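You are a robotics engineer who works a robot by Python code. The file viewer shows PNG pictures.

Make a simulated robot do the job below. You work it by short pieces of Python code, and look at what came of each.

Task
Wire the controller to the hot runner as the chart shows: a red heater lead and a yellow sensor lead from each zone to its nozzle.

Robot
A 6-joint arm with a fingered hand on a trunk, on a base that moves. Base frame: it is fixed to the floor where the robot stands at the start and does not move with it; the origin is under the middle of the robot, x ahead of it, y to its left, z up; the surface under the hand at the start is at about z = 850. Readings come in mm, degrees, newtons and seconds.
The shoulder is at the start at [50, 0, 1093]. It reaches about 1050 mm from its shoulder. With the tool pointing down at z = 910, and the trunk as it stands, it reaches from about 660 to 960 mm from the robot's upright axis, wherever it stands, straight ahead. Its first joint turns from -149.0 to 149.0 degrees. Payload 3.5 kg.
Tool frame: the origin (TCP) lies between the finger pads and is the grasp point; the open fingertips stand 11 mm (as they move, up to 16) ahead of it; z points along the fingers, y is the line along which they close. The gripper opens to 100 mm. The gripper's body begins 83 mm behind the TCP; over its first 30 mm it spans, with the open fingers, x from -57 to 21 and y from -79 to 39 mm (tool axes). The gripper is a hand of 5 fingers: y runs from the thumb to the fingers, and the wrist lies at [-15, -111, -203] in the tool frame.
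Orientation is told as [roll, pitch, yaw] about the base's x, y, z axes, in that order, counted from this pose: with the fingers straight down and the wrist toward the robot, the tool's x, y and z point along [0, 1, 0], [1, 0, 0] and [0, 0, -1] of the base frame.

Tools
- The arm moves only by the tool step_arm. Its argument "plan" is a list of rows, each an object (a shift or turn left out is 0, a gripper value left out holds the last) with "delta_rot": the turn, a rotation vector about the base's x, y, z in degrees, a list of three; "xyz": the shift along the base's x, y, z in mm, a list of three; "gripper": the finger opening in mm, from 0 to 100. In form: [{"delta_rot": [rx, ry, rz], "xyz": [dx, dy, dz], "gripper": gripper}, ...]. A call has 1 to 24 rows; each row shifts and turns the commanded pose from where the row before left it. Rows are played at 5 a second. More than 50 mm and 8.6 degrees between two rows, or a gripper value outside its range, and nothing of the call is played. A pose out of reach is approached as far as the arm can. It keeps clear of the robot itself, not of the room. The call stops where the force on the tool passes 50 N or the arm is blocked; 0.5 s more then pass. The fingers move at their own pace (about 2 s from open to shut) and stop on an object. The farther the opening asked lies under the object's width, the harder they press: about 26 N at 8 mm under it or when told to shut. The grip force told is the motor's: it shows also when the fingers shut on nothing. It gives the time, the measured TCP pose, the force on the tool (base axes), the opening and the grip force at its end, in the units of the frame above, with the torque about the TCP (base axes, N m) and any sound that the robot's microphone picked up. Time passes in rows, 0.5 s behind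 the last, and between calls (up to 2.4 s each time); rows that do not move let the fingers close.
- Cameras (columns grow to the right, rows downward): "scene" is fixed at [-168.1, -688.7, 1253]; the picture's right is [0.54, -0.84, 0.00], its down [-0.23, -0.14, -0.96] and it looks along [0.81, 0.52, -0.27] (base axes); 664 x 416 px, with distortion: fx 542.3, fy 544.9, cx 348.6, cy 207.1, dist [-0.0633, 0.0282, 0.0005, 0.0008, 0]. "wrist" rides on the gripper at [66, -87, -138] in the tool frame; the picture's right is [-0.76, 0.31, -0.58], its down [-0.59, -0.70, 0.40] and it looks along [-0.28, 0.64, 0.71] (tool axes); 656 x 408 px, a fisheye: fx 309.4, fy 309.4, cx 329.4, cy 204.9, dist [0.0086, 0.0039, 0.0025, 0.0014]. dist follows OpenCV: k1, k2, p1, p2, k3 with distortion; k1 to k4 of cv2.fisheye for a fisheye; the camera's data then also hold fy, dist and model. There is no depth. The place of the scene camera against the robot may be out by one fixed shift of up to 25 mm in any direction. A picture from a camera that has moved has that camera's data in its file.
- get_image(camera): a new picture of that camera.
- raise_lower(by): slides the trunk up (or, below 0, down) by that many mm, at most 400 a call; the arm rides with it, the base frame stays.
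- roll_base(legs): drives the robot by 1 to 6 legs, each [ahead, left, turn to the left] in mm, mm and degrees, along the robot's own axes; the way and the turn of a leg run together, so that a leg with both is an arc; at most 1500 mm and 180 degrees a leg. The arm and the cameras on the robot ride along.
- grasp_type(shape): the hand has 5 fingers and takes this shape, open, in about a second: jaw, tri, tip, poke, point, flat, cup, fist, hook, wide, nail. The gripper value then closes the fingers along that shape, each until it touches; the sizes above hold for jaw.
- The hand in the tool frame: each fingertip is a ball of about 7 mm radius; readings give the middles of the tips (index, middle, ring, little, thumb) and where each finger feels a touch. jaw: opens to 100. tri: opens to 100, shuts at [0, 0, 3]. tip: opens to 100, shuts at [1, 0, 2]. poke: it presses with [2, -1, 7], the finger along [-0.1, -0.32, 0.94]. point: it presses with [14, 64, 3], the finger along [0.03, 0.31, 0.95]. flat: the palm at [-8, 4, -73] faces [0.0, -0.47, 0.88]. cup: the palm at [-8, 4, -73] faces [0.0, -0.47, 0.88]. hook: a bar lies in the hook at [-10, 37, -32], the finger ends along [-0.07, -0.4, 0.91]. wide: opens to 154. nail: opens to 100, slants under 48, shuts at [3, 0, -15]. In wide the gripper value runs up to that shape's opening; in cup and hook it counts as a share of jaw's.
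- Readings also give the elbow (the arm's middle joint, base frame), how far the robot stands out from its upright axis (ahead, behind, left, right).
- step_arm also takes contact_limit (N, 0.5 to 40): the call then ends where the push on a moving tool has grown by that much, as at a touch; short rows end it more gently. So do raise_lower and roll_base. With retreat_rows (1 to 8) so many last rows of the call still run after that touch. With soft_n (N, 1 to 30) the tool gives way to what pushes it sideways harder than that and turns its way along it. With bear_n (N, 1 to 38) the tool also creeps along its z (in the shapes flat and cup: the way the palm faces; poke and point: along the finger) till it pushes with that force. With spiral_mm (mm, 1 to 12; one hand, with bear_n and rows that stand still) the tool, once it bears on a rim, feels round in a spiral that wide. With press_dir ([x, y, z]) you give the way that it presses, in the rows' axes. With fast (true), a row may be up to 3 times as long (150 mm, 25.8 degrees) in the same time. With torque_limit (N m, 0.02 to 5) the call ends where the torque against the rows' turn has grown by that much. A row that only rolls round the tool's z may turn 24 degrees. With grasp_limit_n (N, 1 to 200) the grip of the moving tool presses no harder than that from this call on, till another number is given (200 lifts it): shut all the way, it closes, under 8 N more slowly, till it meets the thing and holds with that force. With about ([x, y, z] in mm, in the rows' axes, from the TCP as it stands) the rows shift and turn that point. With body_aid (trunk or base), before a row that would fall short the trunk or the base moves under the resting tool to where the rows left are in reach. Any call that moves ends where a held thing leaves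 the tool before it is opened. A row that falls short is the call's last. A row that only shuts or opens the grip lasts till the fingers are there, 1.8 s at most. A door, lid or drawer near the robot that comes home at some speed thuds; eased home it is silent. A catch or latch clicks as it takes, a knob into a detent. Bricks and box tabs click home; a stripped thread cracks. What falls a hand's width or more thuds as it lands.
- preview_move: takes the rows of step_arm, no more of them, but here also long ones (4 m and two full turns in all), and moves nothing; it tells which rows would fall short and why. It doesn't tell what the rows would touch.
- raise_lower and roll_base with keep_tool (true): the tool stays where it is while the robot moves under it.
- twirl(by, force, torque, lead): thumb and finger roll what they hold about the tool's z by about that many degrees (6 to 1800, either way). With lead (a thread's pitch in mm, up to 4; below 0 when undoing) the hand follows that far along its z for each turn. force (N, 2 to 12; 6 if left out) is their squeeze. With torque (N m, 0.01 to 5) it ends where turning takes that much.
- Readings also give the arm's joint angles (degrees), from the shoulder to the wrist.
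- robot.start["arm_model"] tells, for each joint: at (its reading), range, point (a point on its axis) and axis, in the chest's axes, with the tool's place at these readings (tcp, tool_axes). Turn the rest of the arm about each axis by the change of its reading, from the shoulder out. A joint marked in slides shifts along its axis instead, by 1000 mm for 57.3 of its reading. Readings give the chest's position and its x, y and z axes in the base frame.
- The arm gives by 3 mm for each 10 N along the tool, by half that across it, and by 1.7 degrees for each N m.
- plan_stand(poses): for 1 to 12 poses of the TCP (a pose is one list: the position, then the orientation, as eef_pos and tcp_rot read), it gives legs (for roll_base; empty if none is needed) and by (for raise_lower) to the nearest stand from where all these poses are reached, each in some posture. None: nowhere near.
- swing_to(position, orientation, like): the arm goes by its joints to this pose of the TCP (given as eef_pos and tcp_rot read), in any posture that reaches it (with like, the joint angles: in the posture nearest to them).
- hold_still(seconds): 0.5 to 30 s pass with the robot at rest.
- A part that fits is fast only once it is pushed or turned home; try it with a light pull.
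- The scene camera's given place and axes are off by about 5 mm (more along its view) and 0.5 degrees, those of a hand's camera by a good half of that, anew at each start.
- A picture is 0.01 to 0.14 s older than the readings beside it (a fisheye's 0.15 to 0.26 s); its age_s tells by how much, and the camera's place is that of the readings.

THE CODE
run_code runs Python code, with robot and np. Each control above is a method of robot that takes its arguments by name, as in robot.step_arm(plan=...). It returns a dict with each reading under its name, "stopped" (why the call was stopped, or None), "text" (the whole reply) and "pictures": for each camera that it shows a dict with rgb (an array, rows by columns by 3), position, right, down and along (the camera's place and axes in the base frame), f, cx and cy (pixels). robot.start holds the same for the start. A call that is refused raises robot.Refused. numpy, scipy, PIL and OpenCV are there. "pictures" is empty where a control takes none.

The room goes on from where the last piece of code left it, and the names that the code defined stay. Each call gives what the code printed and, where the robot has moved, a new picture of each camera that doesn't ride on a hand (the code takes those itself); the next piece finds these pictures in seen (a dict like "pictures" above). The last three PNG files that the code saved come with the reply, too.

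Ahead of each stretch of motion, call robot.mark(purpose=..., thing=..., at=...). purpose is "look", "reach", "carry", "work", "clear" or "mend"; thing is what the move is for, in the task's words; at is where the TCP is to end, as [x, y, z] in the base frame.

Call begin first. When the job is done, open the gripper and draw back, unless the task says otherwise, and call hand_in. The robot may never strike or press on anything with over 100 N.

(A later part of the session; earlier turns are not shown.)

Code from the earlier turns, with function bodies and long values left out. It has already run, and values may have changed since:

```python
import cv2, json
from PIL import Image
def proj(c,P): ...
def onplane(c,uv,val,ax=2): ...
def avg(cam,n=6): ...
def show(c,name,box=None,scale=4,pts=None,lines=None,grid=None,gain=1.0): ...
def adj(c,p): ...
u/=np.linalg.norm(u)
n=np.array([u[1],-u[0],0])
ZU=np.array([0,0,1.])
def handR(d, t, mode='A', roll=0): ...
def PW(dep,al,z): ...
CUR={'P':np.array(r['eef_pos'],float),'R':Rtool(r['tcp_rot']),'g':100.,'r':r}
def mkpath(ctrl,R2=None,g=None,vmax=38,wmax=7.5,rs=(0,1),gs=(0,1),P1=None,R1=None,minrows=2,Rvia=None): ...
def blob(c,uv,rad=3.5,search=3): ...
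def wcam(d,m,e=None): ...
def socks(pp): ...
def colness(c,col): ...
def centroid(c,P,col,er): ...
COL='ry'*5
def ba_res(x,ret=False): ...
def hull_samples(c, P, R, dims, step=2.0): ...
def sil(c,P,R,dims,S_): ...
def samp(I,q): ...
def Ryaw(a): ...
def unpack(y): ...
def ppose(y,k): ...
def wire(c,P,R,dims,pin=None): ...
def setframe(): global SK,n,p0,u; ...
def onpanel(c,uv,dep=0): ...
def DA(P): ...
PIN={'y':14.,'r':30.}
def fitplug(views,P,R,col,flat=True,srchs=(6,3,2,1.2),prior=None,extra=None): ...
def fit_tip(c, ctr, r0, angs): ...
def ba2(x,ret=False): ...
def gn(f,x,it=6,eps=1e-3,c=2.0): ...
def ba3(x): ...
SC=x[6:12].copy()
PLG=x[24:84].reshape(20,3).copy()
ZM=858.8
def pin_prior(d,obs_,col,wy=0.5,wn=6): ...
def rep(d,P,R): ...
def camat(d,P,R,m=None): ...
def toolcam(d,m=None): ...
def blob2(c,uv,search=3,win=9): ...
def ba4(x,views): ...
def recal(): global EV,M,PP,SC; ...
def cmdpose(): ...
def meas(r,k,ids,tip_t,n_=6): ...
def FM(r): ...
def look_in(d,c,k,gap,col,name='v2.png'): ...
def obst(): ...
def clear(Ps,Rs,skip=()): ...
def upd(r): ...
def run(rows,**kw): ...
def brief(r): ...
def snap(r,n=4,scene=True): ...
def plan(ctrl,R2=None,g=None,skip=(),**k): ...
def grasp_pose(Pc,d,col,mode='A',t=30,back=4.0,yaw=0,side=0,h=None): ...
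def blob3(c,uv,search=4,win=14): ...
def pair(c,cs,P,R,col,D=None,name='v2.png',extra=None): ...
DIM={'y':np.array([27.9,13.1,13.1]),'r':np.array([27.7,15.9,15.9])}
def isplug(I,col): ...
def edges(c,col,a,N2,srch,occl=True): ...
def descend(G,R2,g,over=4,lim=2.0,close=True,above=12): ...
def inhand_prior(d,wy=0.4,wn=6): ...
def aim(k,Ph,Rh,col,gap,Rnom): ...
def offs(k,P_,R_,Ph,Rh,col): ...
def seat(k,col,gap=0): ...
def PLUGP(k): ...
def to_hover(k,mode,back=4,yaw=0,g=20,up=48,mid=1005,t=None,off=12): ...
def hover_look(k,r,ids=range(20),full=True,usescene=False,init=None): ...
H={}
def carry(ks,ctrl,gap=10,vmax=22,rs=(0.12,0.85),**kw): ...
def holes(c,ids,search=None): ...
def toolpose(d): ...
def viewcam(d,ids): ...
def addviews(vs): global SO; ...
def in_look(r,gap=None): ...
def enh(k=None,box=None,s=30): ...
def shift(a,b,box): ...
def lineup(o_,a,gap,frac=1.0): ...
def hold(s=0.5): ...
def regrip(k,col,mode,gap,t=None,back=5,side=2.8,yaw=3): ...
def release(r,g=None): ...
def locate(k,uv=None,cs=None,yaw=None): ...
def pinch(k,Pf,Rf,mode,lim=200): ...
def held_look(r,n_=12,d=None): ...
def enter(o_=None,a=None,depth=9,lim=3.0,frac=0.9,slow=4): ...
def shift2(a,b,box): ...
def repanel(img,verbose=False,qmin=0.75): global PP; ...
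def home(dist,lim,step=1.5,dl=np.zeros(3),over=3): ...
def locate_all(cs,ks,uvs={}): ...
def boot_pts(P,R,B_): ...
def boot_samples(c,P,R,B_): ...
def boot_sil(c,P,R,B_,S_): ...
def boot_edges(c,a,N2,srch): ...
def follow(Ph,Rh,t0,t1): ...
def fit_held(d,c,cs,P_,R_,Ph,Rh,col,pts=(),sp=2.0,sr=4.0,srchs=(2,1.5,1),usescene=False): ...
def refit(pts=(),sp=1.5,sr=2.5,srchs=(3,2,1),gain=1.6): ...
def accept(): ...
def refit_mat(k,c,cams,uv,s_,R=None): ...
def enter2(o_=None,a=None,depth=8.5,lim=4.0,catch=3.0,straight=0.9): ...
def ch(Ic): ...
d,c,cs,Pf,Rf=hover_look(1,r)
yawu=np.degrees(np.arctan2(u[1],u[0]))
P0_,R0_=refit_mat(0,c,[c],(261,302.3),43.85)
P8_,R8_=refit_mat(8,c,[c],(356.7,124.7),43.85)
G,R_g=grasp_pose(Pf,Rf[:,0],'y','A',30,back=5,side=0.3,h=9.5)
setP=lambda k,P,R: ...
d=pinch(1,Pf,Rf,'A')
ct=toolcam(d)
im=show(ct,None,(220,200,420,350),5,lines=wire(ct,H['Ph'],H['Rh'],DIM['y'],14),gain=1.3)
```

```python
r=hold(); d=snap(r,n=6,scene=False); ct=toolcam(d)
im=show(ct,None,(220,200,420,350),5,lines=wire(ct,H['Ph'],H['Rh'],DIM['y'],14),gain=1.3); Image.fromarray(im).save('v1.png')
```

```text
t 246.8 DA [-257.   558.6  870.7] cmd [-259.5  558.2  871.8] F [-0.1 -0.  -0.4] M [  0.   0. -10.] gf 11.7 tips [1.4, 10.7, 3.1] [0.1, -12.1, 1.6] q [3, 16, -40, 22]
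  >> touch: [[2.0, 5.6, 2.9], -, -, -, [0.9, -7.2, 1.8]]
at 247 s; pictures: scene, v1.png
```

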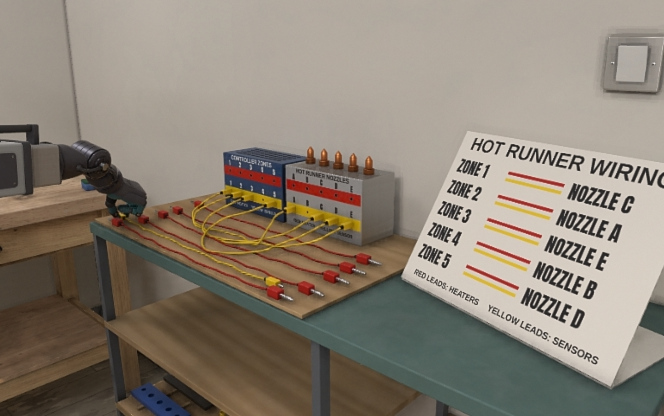

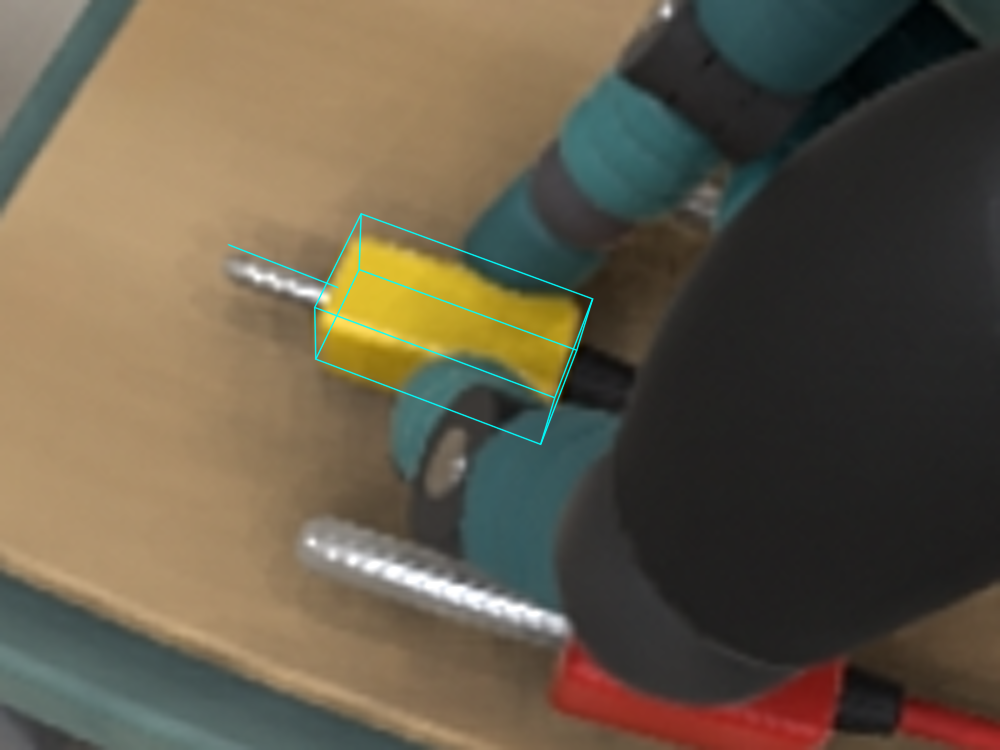

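```python
Ph,Rh,D=fit_held(d,ct,None,np.zeros(3),np.eye(3),H['Ph'],H['Rh'],'y',[(ct,27.95,np.array([265.0,252.7]),.6)],sp=2,sr=4,srchs=(3,2,1))
H.update(Ph=Ph,Rh=Rh,d0=d)
rows,tgt=carry(13,[PW(-240,470,975),PW(-150,330,960)],gap=7)
robot.mark(purpose='carry',thing='yellow sensor plug to zone 4',at=tgt.tolist())
r=run(rows+[{}]); held_look(r,20); refit()
```

```text
plug in tool [ 2.95 -0.62  7.89] pitch up 33.0 yaw vs n 7.9 roll 1.2
  cost 3.1 edges 34 0 ptres [[-0.6, -0.1]] step [-0.6  0.   1.5  3.  -3.5 -0.7]
19 rows; every row is in reach {'p12': (9.3, 19, 10), 'p14': (14.5, 19, 0), 'mat': (15.0, 0, 10)}
t 251.3 DA [-39.1 324.7 908.2] cmd [-41.  324.5 908.1] F [-0.3  0.4  0. ] M [ 0.  0. 20.] gf 26.3 tips [0.1, 9.9, 2.3] [1.4, -11.1, 2.3] q [14, -46, -73, 124]
  >> touch: [[1.2, 7.4, 1.6], -, -, -, [1.7, -6.5, 2.1]]
holes [(1, [-0.3, 0.0]), (2, [-0.0, -0.1]), (3, [0.1, 0.2]), (4, [0.2, 0.1]), (5, [-0.0, -0.1]), (13, [0.2, -0.1])] true-cmd [ 2.67 -0.64 -0.75]
plug in tool [ 3.17 -0.34  8.19] pitch up 1.0 yaw vs n -2.0 roll -2.0
  cost 9.3 edges 33 0 ptres [] step [ 0.5  0.4 -0.2  0.9 -1.2  5.7]
tip-hole [-3.29 -1.57 -0.93] axis yaw/pitch [-1.98  1.01]
  scene tip [262.   200.09] wrist tip [264.8  250.26]
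at 251 s; pictures: scene, v2.png
```

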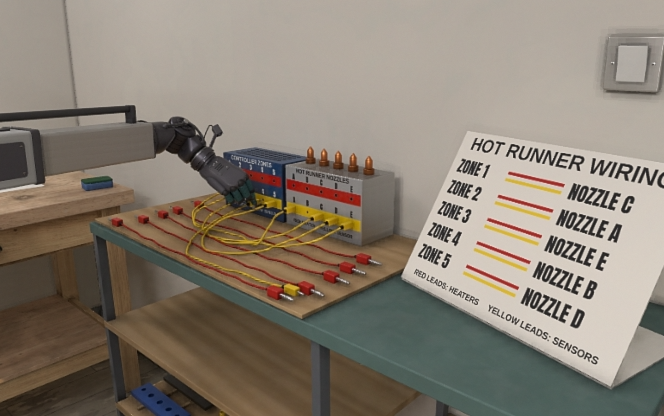

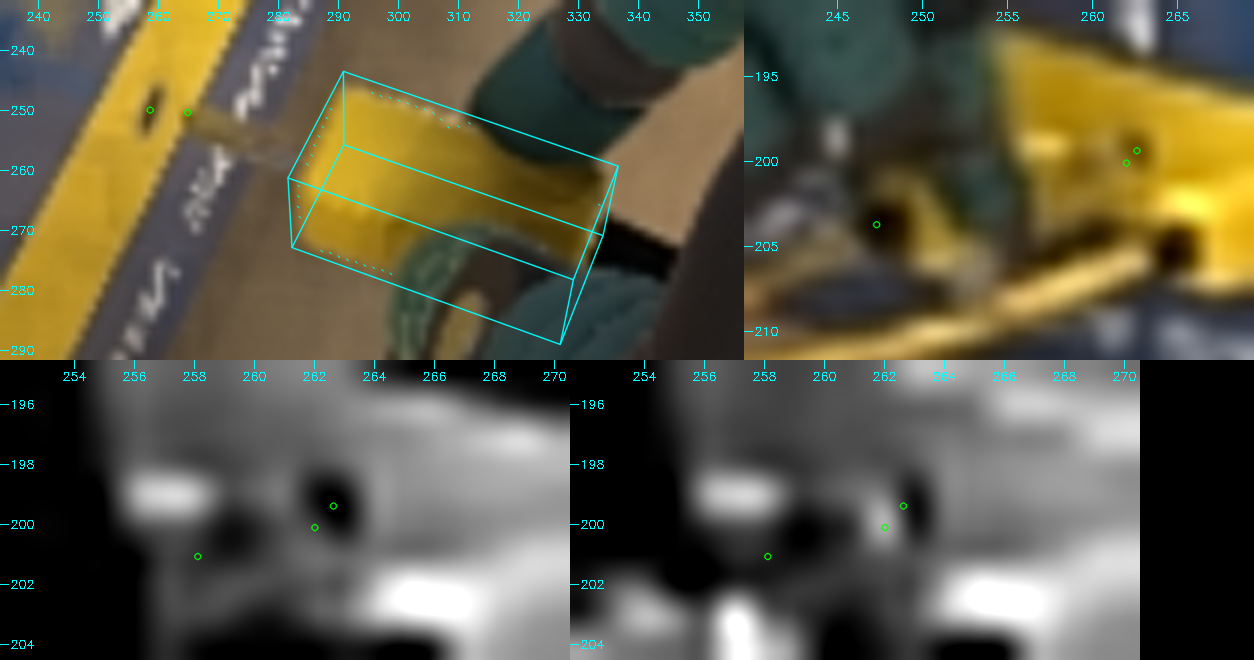

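```python
refit([('w','tip',(264.3,250.3),.5),('s',-16.5,(247.7,203.8),.5)])
o=H['o'].copy(); r=enter2(o*np.array([1,.9,.9])); r=hold(); in_look(r)
```

```text
plug in tool [ 3.21 -0.27  8.21] pitch up 1.9 yaw vs n -1.0 roll -2.1
  cost 10.9 edges 35 0 ptres [[0.1, 0.1], [-0.3, 0.0]] step [ 0.6  0.3 -0.2  0.7 -2.1  6.6]
tip-hole [-3.24 -1.17 -0.48] axis yaw/pitch [-1.03  1.92]
  scene tip [261.9  199.88] wrist tip [264.38 250.35]
t 254.2 DA [-30.8 325.  909.4] cmd [-30.4 325.1 909.4] F [-1.5 -0.6 -0.8] M [-30.  56.   0.] gf 26.1 tips [0.1, 9.9, 2.3] [0.5, -10.8, 1.9] q [14, -46, -73, 124]
  >> touch: [[0.8, 6.9, 2.1], -, -, -, [-0.3, -6.5, 2.2]]
  >> stopped in row 10: the force on the tool changed by as much as was asked; the commanded pose now lies on the r
t 254.7 DA [-30.8 325.  909.5] cmd [-30.4 325.1 909.4] F [-2.1 -0.4 -0.5] M [-10.  -2. -30.] gf 25.8 tips [0.1, 9.9, 2.3] [0.5, -10.8, 1.9] q [14, -46, -73, 124]
  >> touch: [[1.7, 7.8, 2.0], -, -, -, [0.1, -5.7, 1.3]]
holes 5 gap by hand 8.4 body off axis [-0.7   0.81]
at 255 s; pictures: scene, v2.png
```

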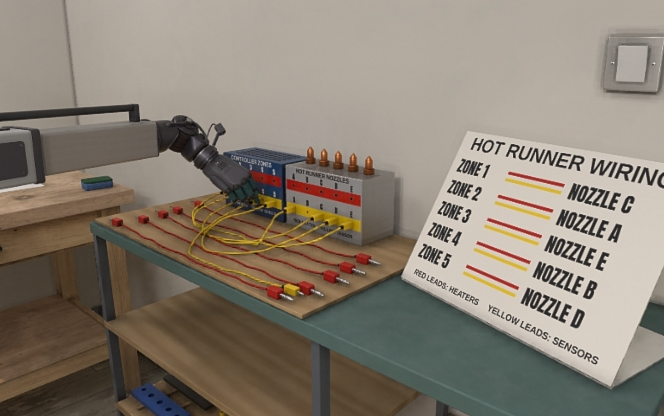

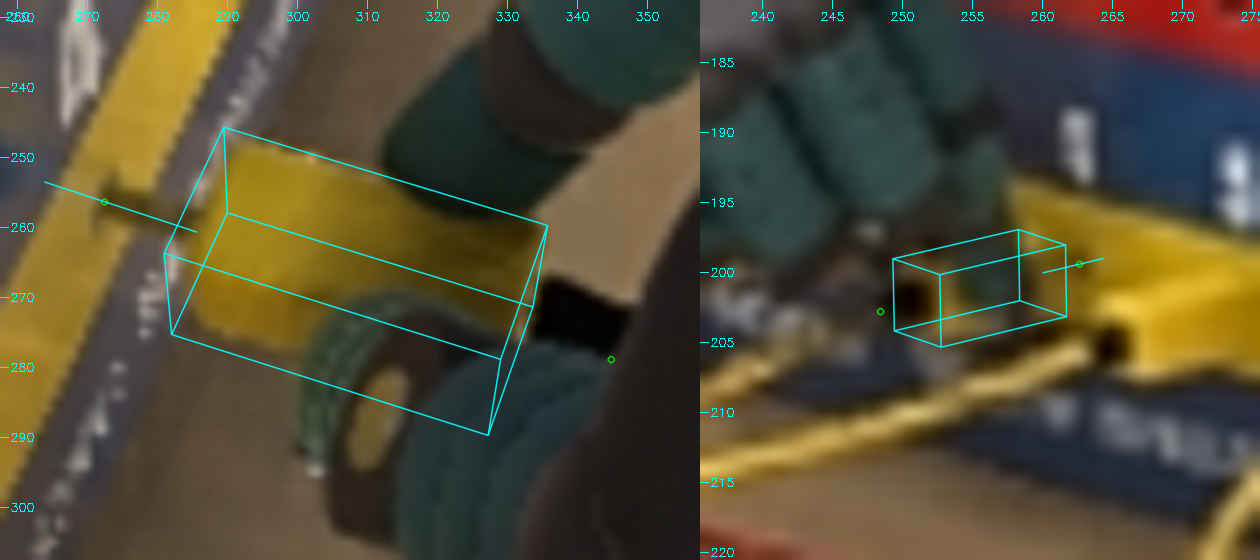

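```python
r=home(16.5,19,dl=u*2.8-ZU*0.7,over=4)
if 'snap' in r['text']:
    r=release(r); in_look(r,0)
else:
    r=hold(); in_look(r)
```

```text
t 257.4 DA [-18.7 326.5 910.6] cmd [-13.9 327.4 908.2] F [-16.8  -1.4  -0.1] M [ 29.  66. -90.] gf 26.0 tips [0.7, 10.7, 3.4] [-1.3, -9.9, 2.0] q [15, -46, -74, 124]
  >> touch: [[2.1, 7.3, 3.0], -, -, -, [-0.4, -6.2, 2.0]]
  >> heard: snap
t 259.5 DA [-22.2 327.  908.5] cmd [-23.3 326.6 908. ] F [ 0.   0.  -0.1] M [-10.  -2.  20.] gf 0.1 tips [-0.4, 19.4, 4.2] [0.5, -20.8, 3.0] q [15, -46, -73, 124]
holes 5 gap by hand 1.2 body off axis [ 0.94 -0.68]
at 259 s; pictures: scene, v2.png
```

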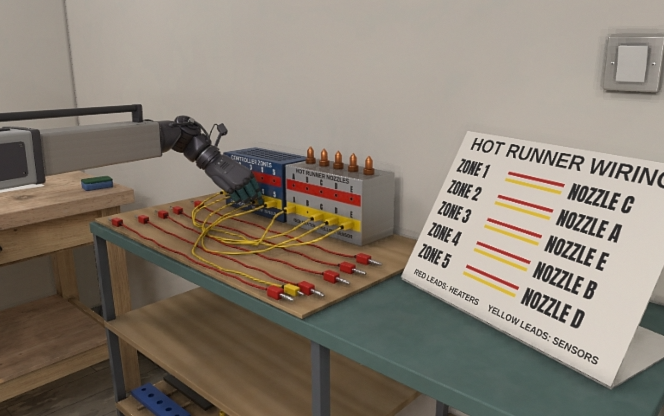

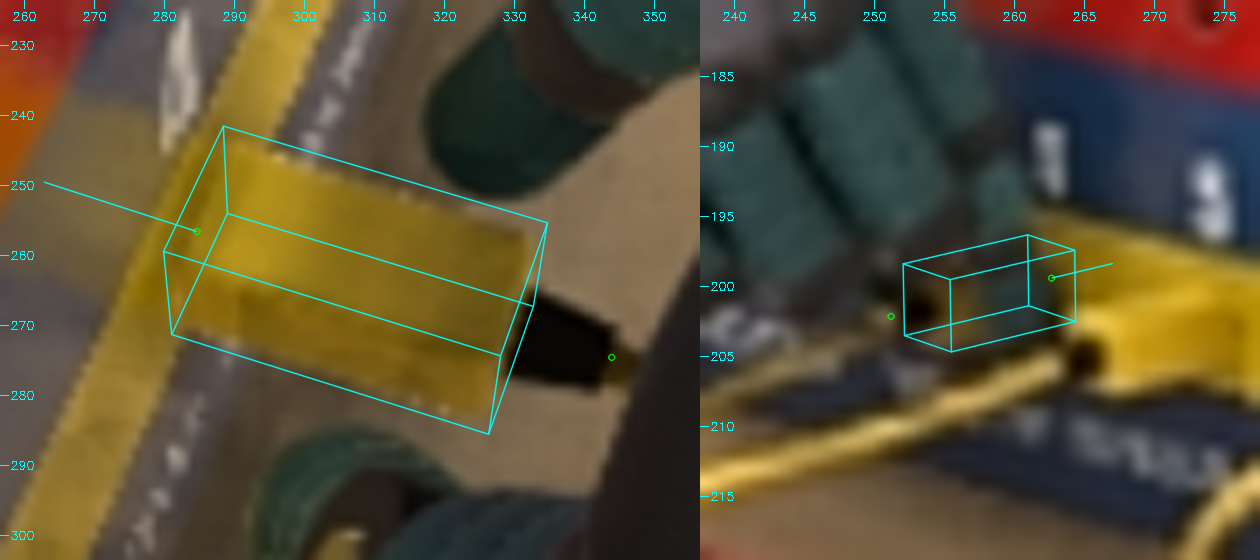

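```python
cs=adj(avg('scene',24),SC)
locate(11,(291.2,290.2),cs,yaw=yawu-180); locate(10,(274.3,293.3),cs,yaw=yawu-180); locate(12,(305.5,287.7),cs)
L=[]
for k in (10,11,12): L+=wire(cs,*PLUGP(k),DIM[COL[k%10]],PIN[COL[k%10]])
a=show(cs,None,(255,272,335,308),15,lines=L,grid=5,gain=1.2); b=show(cs,None,(255,272,335,308),15,grid=5,gain=1.2)
Image.fromarray(np.vstack([a,b])).save('v1.png'); print(yawu-180)
```

```text
11 [-257.97  -65.11  865.35] yaw -92.4 19 10.0
10 [-285.21  -55.6   866.75] yaw -92.3 25 7.5
12 [-236.46  -79.79  866.75] yaw -107.7 21 6.0
-99.75143219180555
at 259 s; pictures: v1.png
```

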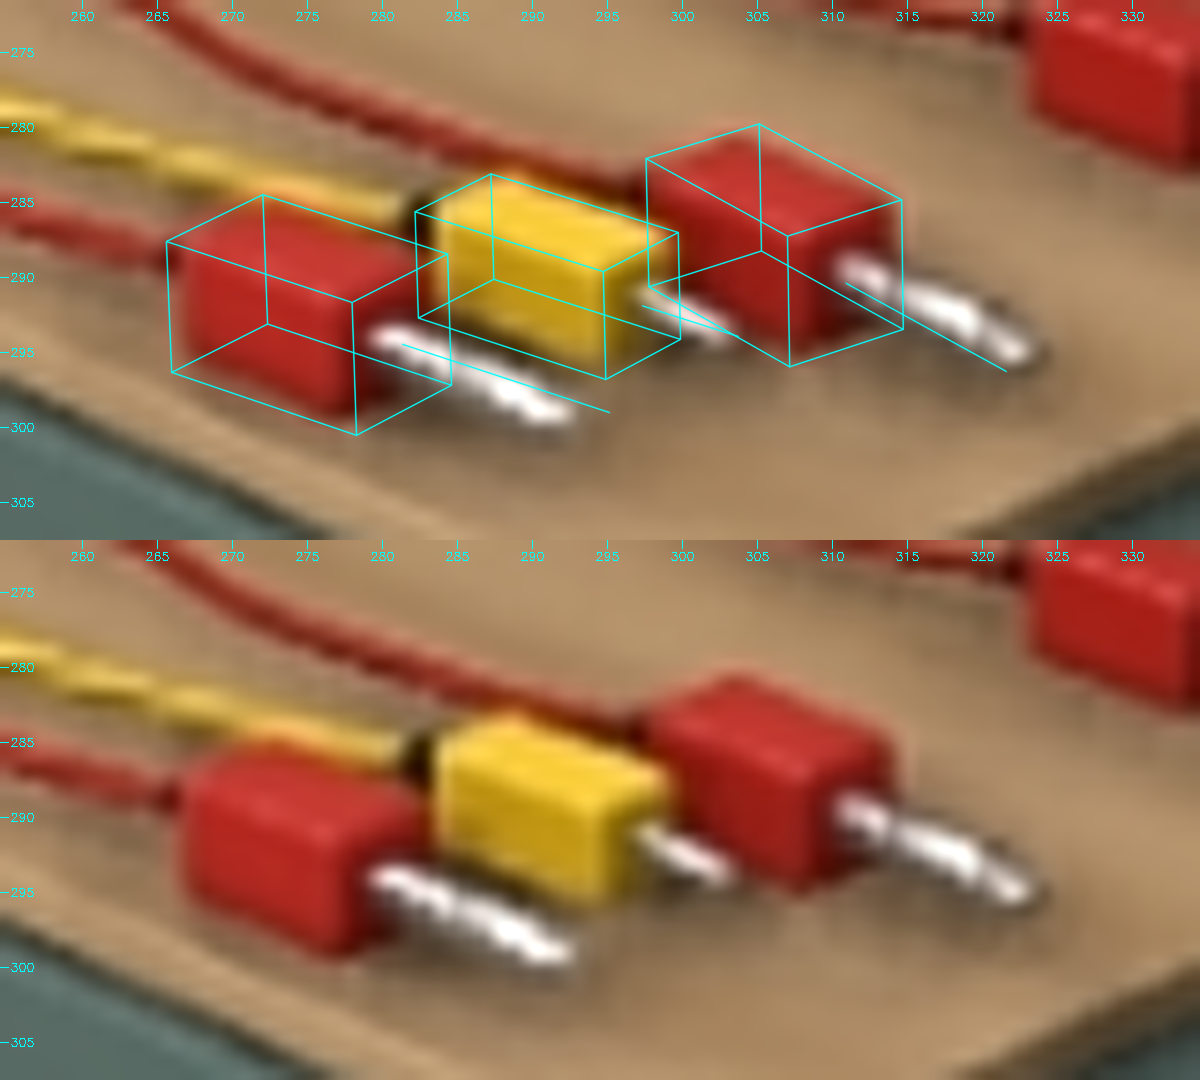

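```python
PLG[11,2]=yawu-180+2; PLG[10,2]=yawu-180
rows,G=to_hover(11,'B',back=30,g=17,up=42,off=3)
robot.mark(purpose='reach',thing='right plug of the fifth yellow sensor lead',at=(G-u*25).tolist())
r=run(rows+[{}]); d,c,cs,Pf,Rf=hover_look(11,r,usescene=True)
```

```text
18 rows; every row is in reach {'p12': (13.8, 0, 1), 'p14': (16.8, 0, 0), 'p13': (4.8, 0, 1)} hover [-262.1   -32.97  913.06]
t 264.1 DA [-262.7  -33.8  915. ] cmd [-261.6  -33.4  913.6] F [0.1 0.  0.2] M [21. -6.  0.] gf 0.1 tips [1.3, 15.2, 2.6] [0.2, -17.3, 3.4] q [2, -31, -38, -21]
plug [-255.53  -63.68  865.35] moved [ 2.65  1.   -0.21] cost 15.2 52
at 264 s; pictures: scene, v1.png
```

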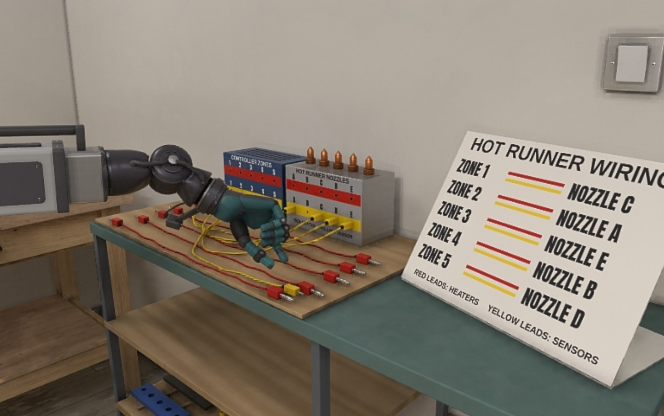

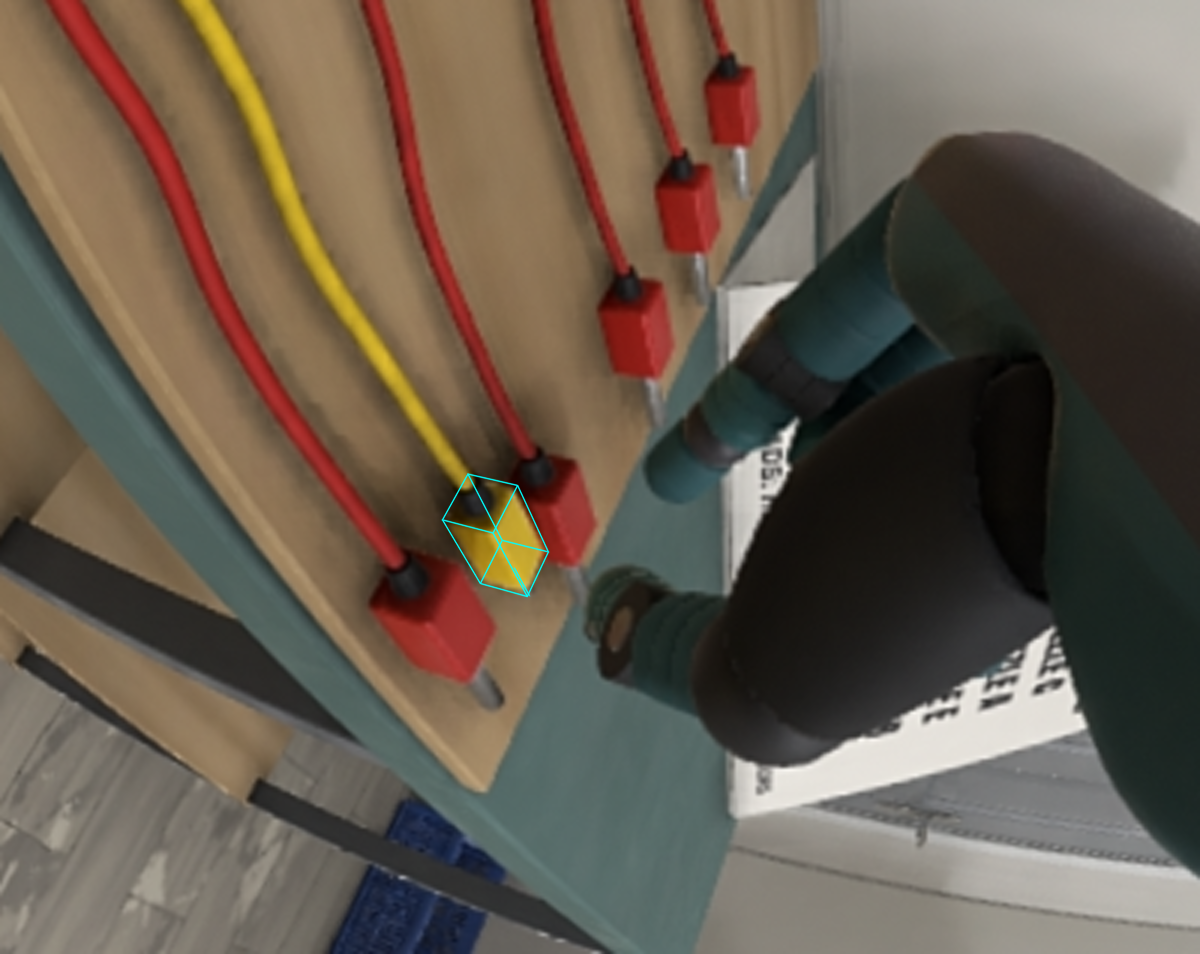

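```python
def topview(c,d0,d1,a0,a1,z,s=6):
    A_,D_=np.meshgrid(np.arange(a1,a0,-1/s),np.arange(d1,d0,-1/s))
    P=PW(0,0,z)+D_.reshape(-1,1)*n+A_.reshape(-1,1)*u; q=proj(c,P).astype(np.float32).reshape(*A_.shape,2)
    im=cv2.remap(np.clip(c['rgb']*1.2,0,255).astype(np.uint8),q[...,0],q[...,1],cv2.INTER_CUBIC); im=np.ascontiguousarray(im)
    for a in range(int(np.ceil(a0/10))*10,a1,10): x=int((a1-a)*s); cv2.line(im,(x,0),(x,8),(0,255,255)); cv2.putText(im,str(a),(x-12,20),0,.4,(0,255,255))
    for d_ in range(int(np.ceil(d0/10))*10,d1,10): y=int((d1-d_)*s); cv2.line(im,(0,y),(8,y),(0,255,255)); cv2.putText(im,str(d_),(10,y+4),0,.4,(0,255,255))
    return im,(lambda P:(int((a1-DA(P)[1])*s),int((d1-DA(P)[0])*s)))
import cv2
fits={}
for k in (10,12,14,16,18):
    P,R,D,s=fitplug([c,cs],*PLUGP(k),'r',srchs=(4,2,1.2)); fits[k]=(P,R); print(k,DA(P),s.x.round(1),round(s.cost,1),len(s.fun))
fits[11]=(Pf,Rf)
im,px=topview(c,-310,-205,-125,50,ZM+6)
for k in (10,11,12):
    P,R=fits[k]; dd=DIM[COL[k%10]]; q=[px(P+R[:,0]*a*dd[0]/2+R[:,1]*b*dd[1]/2) for a,b in((1,1),(1,-1),(-1,-1),(-1,1))]; cv2.polylines(im,[np.array(q)],True,(0,255,0))
G,R_g=grasp_pose(Pf,Rf[:,0],'y','B',45,back=5,side=-0.3,h=9,yaw=0)
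for bk in (0,28):
    for t_ in ([1.3,15.2,2.6],[0.2,-17.3,3.4]): cv2.circle(im,px(G+R_g@np.array(t_)-Rf[:,0]*bk),42,(255,255,255))
Image.fromarray(im).save('v1.png'); print(np.degrees(np.arctan2(Rf[1,0],Rf[0,0])))
```

```text
10 [-283.9   -53.77  866.75] [ 1.6  1.6 -0.4] 22.5 81
12 [-235.71  -78.57  866.75] [0.9 1.1 4.8] 14.7 57
14 [-171.08  -74.39  866.75] [1.9 2.5 2.6] 14.4 66
16 [-120.73  -66.98  866.75] [0.8 2.3 1.1] 14.7 63
18 [-66.04 -59.04 866.75] [0.3 3.  4.4] 12.6 60
-97.96407300162996
at 264 s; pictures: v1.png
```

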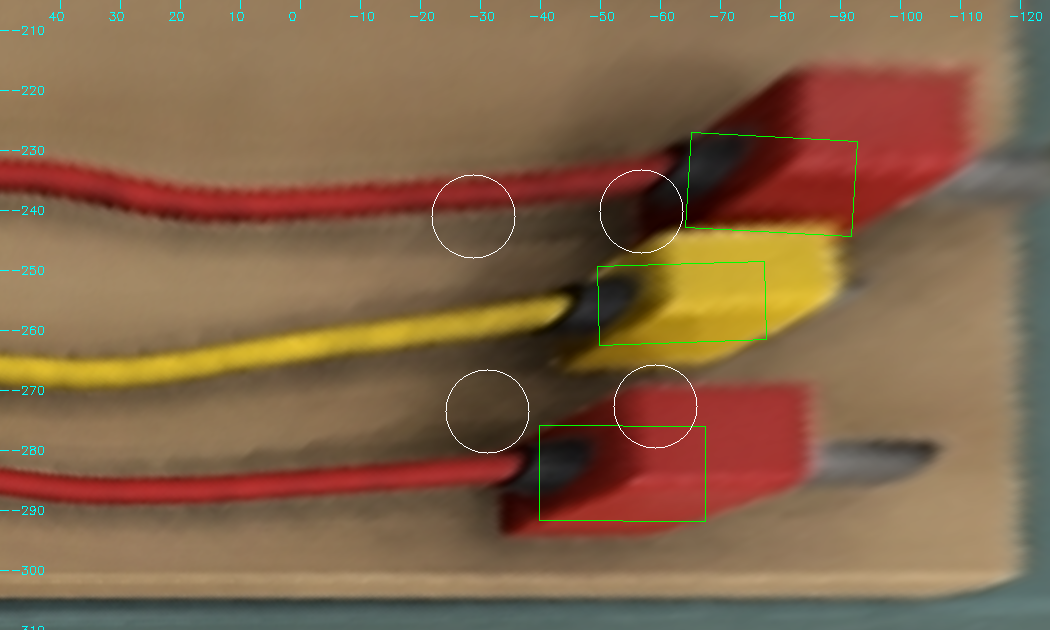

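```python
for k in (10,12,14,16,18): setP(k,*fits[k])
G,R_g=grasp_pose(Pf,Rf[:,0],'y','B',45,back=5,side=-1.2,h=9,yaw=1)
a_=DA(G); print(a_)
G0=PW(-258.3,-25,G[2]+0.8)
rows,Ps,Rs=mkpath([G0+ZU*25,G0+ZU*10],R_g,10,vmax=10,wmax=2)
rows+=[{'xyz':[0,0,-5]},{'xyz':[0,0,-3]},{'xyz':[0,0,-2]}]
print(clear(Ps+[G0],Rs+[R_g]))
r=run(rows,contact_limit=2.5)
if not r['stopped']:
    G1=G+ZU*0.6; mid=PW(a_[0]-0.5,-36,G1[2])
    rows=[{'xyz':((mid-CUR['P'])/3).tolist(),'gripper':17.}]*3+[{'xyz':((G1-mid)/5).tolist()}]*5
    r=run(rows,contact_limit=5)
r=hold(); d=snap(r,n=6); P_,R_=toolpose(d); c=camat(d,(P_+CUR['P'])/2,R_); cs=adj(d['s'],SC)
a=show(c,None,(240,190,400,330),5,lines=wire(c,Pf,Rf,DIM['y'],14),gain=1.3); b=show(cs,None,(260,255,330,325),10,lines=wire(cs,Pf,Rf,DIM['y'],14),gain=1.3)
Image.fromarray(np.hstack([a,b])).save('v1.png')
```

```text
[-254.6   -56.36  870.06]
{'mat': (11.7, 6, 10)}
t 266.5 DA [-258.4  -24.1  870.8] cmd [-258.6  -25.2  870.8] F [-0.1 -0.4  0.4] M [-48. -18.  40.] gf 0.0 tips [0.8, 12.8, 3.2] [0.3, -13.1, 2.4] q [2, -34, -34, -16]
t 268.7 DA [-254.7  -57.3  871.6] cmd [-255.   -55.9  870.9] F [ 0.  -0.2  0. ] M [-10.  -2.   0.] gf 0.0 tips [0.1, 16.1, 3.1] [0.2, -15.2, 2.7] q [3, -30, -33, -21]
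t 269.2 DA [-254.6  -57.2  871.6] cmd [-255.   -56.   870.9] F [-0.2  0.2  0.1] M [-43.  13.   0.] gf 0.0 tips [0.1, 16.1, 3.1] [0.2, -15.2, 2.7] q [3, -30, -33, -21]
at 269 s; pictures: scene, v1.png
```

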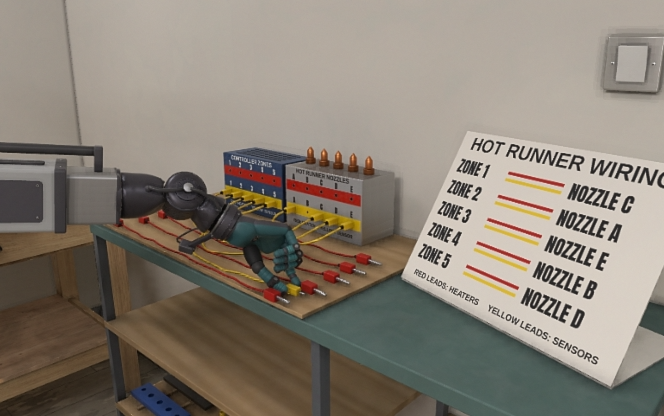

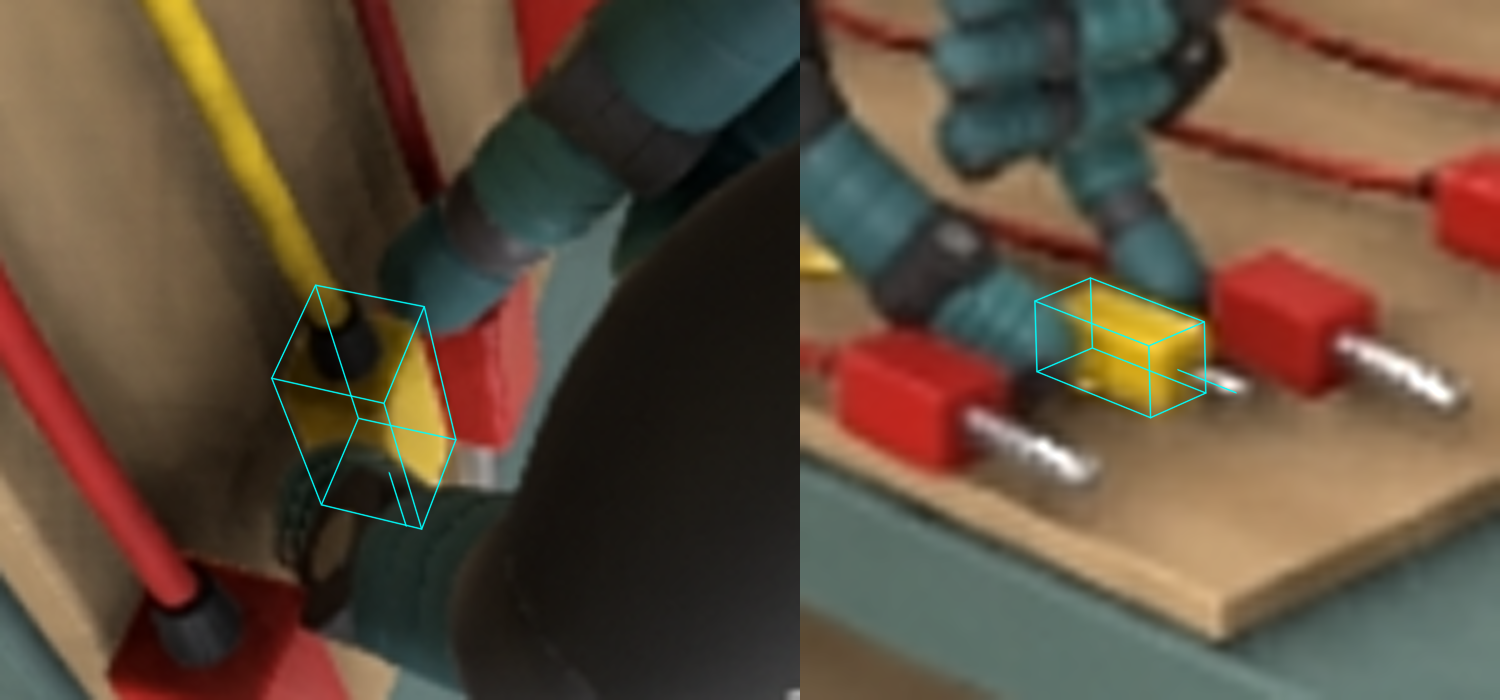

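```python
P1,R1,D,s=fitplug([c,cs],Pf+Rf[:,0]*2.5,Rf,'y',srchs=(3,2,1.2)); print(DA(P1),s.x,s.cost,len(s.fun), 'in tool',R_.T@(P1-CUR['P']))
G2,_=grasp_pose(P1,R1[:,0],'y','B',45,back=5,side=0.7,h=9,yaw=1); print('G2-cur',DA(G2)-DA(CUR['P']))
for k,uv in ((10,(270.8,295.0)),(12,(308.6,287.3))): locate(k,uv,cs)
a=show(c,None,(240,190,400,330),5,lines=wire(c,P1,R1,DIM['y'],14),gain=1.3); b=show(cs,None,(260,255,330,325),10,lines=wire(cs,P1,R1,DIM['y'],14)+wire(cs,*PLUGP(10),DIM['r'],30)+wire(cs,*PLUGP(12),DIM['r'],30),gain=1.3)
Image.fromarray(np.hstack([a,b])).save('v1.png')
```

```text
[-255.64  -62.91  865.35] [0.37 3.25 2.98] 12.63385031828474 32 in tool [-1.   -0.94  8.84]
G2-cur [-2.    0.2  -0.86]
10 [-294.63  -57.55  866.75] yaw -96.7 18 3.8
12 [-231.34  -80.49  866.75] yaw -97.5 23 4.4
at 269 s; pictures: v1.png
```

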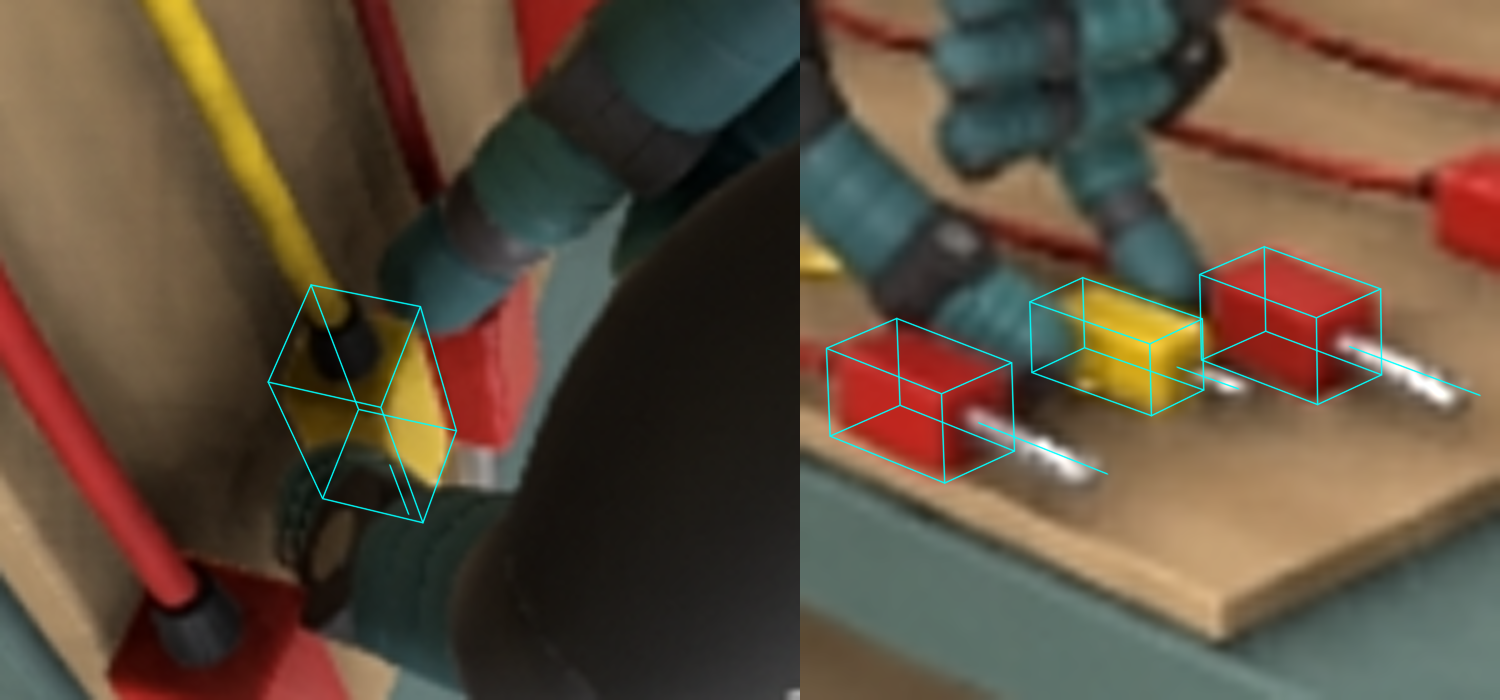

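```python
r=run([{'xyz':(-u*1.0-ZU*0.7).tolist()}])
d=pinch(11,P1+R1[:,0]*1.0,R1,'B'); H['k']=16
rows=plan([CUR['P']+ZU*50,PW(-225,-10,935)],handR(Ryaw(22)@-u,45,'B'),vmax=22,wmax=6,rs=(0.3,1))
tgt,RI=aim(16,H['Ph'],H['Rh'],'y',8,handR(n,45,'B'))
robot.mark(purpose='carry',thing='yellow sensor plug to nozzle B',at=tgt.tolist())
r=run(rows+[{}]); held_look(r,20); refit()
```

```text
t 269.8 DA [-254.2  -56.9  869.9] cmd [-255.2  -57.   869.9] F [0.7 0.7 0.9] M [ 8. 72.  0.] gf 0.0 tips [0.1, 16.1, 3.1] [0.2, -15.2, 2.7] q [3, -30, -33, -21]
  >> touch: [-, -, -, -, [4.3, -32.5, -10.2]]
t 270.9 DA [-254.1  -57.3  870.3] cmd [-254.9  -56.8  869.9] F [ 0.  -0.3  1.4] M [ 13. -18.  10.] gf 26.4 tips [0.4, 13.2, 3.6] [-1.1, -8.2, 2.0] q [3, -30, -33, -21]
  >> touch: [[0.6, 8.9, 3.7], -, -, -, [0.6, -3.7, 2.0]]
6 rows; every row is in reach {'mat': (10.7, 0, 10)}
t 272.7 DA [-224.9  -11.2  934.7] cmd [-224.5   -9.7  935.3] F [ 1.7 -0.4 -0.6] M [0. 0. 0.] gf 25.9 tips [0.4, 13.2, 3.6] [-1.1, -8.2, 2.0] q [2, 0, -34, -59]
  >> touch: [[1.3, 9.9, 3.4], -, -, -, [-0.5, -3.1, 2.2]]
holes [(6, [-0.0, -0.0]), (7, [0.0, 0.0]), (8, [0.0, -0.0]), (16, [-0.0, 0.0])] true-cmd [-0.   -0.27 -0.33]
plug in tool [-3.06  2.8   8.54] pitch up 2.5 yaw vs n -66.4 roll -3.4
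  cost 5.9 edges 17 25 ptres [] step [ 0.2 -1.1  0.6 -3.   2.5  1.9]
tip-hole [-207.66 -207.02   28.62] axis yaw/pitch [-52.45   2.48]
  scene tip [302.65 242.33] wrist tip [327.35 289.64]
at 273 s; pictures: scene, v2.png
```

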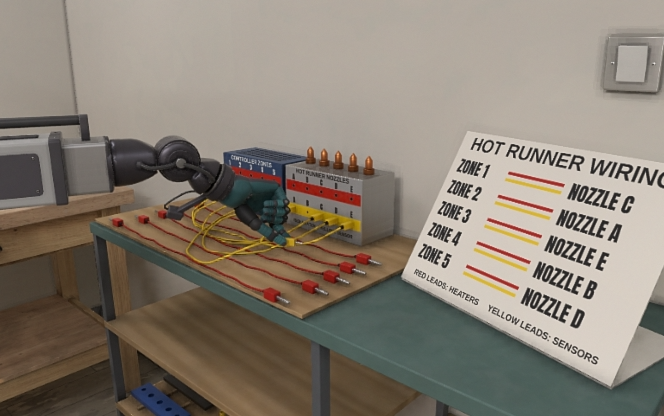

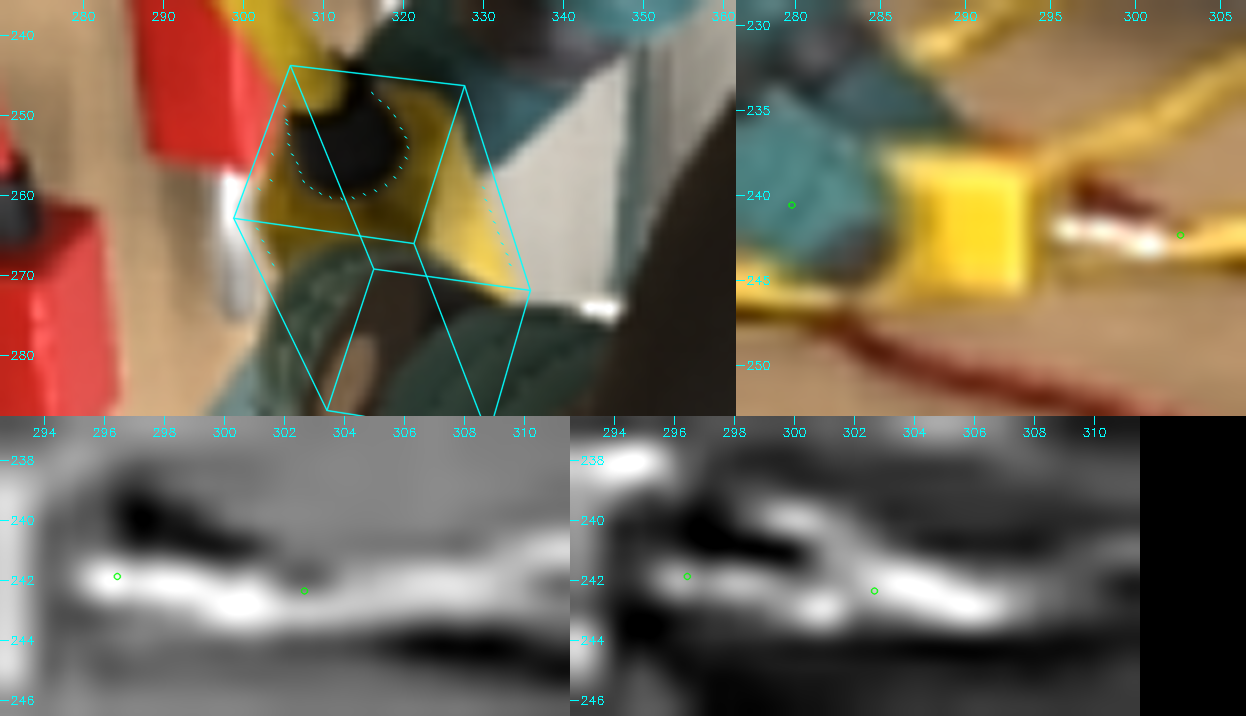

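```python
refit([('s','tip',(302.0,243.0),.4)]); accept()
tgt,RI=aim(16,H['Ph'],H['Rh'],'y',6.5,handR(n,45,'B'))
rows=plan([PW(-225,100,955),PW(-130,163,938),tgt-n*25,tgt],RI,None,vmax=24,wmax=7,rs=(0,0.75))
r=run(rows+[{}]); held_look(r,24); refit()
```

```text
plug in tool [-2.8   2.61  8.25] pitch up 1.8 yaw vs n -66.3 roll -2.4
  cost 6.2 edges 16 25 ptres [[0.4, -0.5]] step [-0.  -0.8  0.6 -2.1  1.7  2. ]
tip-hole [-207.95 -206.73   28.33] axis yaw/pitch [-52.44   1.84]
  scene tip [302.42 242.49] wrist tip [326.78 289.47]
14 rows; every row is in reach {'p17': (9.6, 14, 1), 'p15': (17.1, 14, 0)}
t 276.4 DA [-42.  163.2 907.5] cmd [-42.4 162.2 907.8] F [0.1 0.9 0.1] M [ 6. 21. 20.] gf 25.9 tips [1.8, 14.1, 3.9] [0.4, -6.7, 1.8] q [14, 51, -67, -132]
  >> touch: [[0.7, 10.2, 3.0], -, -, -, [-0.1, -3.0, 2.0]]
holes [(1, [-0.1, -0.3]), (7, [0.1, 0.1])] true-cmd [ 0.87  0.47 -0.77]
plug in tool [-1.55  4.    8.61] pitch up -4.0 yaw vs n -0.6 roll -2.5
  cost 5.9 edges 5 22 ptres [] step [ 0.4  0.2 -0.1  0.5  3.7  0.7]
tip-hole [-6.56  1.25 -3.92] axis yaw/pitch [-0.58 -4.01]
  scene tip [304.58 213.8 ] wrist tip [323.01 286.49]
at 276 s; pictures: scene, v2.png
```

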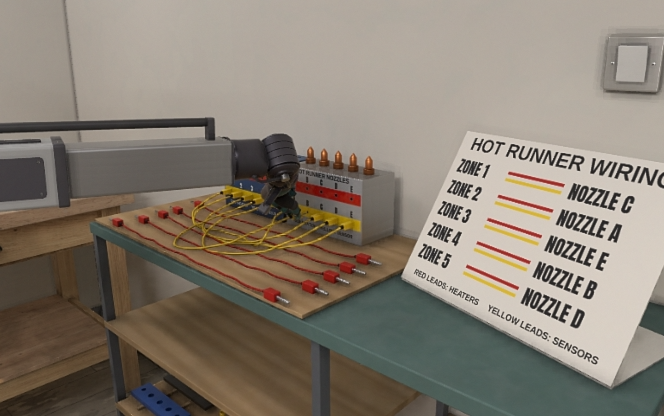

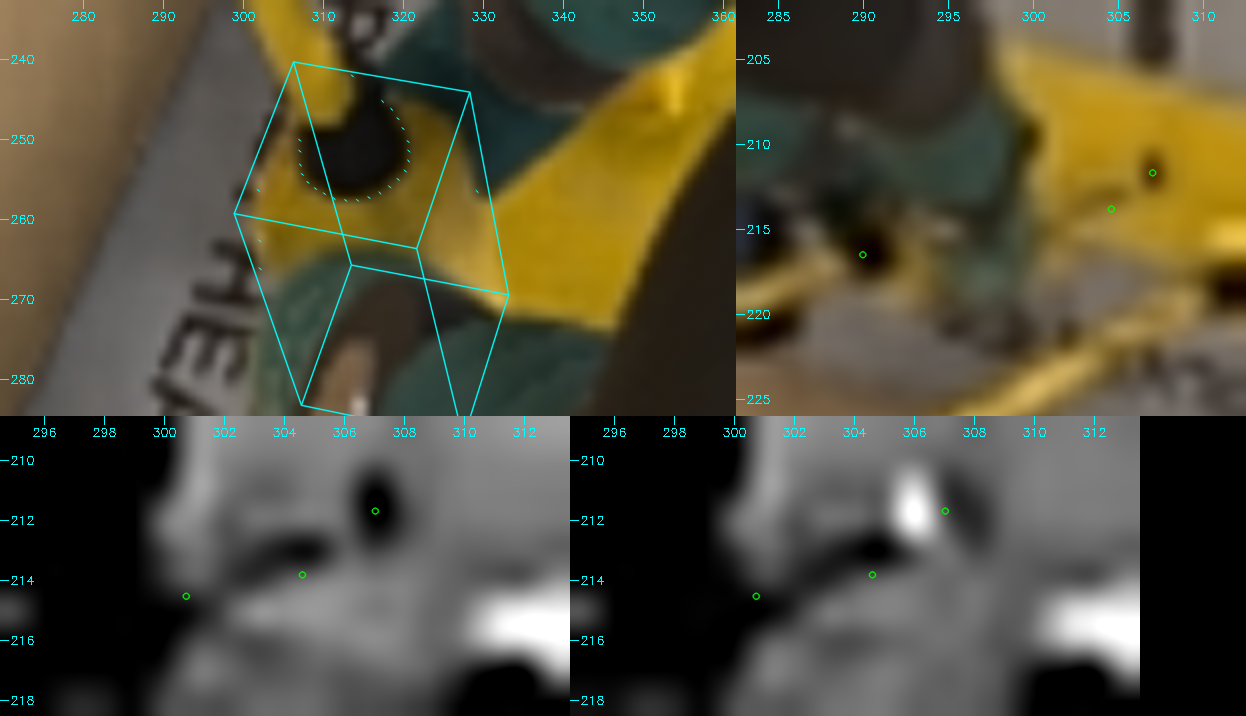

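```python
refit([('s','tip',(305.4,212.75),.25),('s',-16.5,(290.3,216.4),.5)])
print(proj(H['cs'],[SK[16],SK[16]-n*10,SK[16]+u*10,SK[16]+ZU*10]))
```

```text
plug in tool [-2.65  3.76  8.81] pitch up -0.4 yaw vs n -3.2 roll -2.2
  cost 2.7 edges 2 23 ptres [[-0.1, 0.1], [-0.2, 0.1]] step [ 1.3 -0.2  0.5  0.1  0.1 -1.9]
tip-hole [-5.6  -0.29 -1.54] axis yaw/pitch [-3.2  -0.37]
  scene tip [305.34 212.84] wrist tip [325.91 289.87]
[[307.01 211.67]
 [303.84 212.55]
 [304.01 210.84]
 [306.95 207.45]]
at 276 s; pictures: v2.png
```

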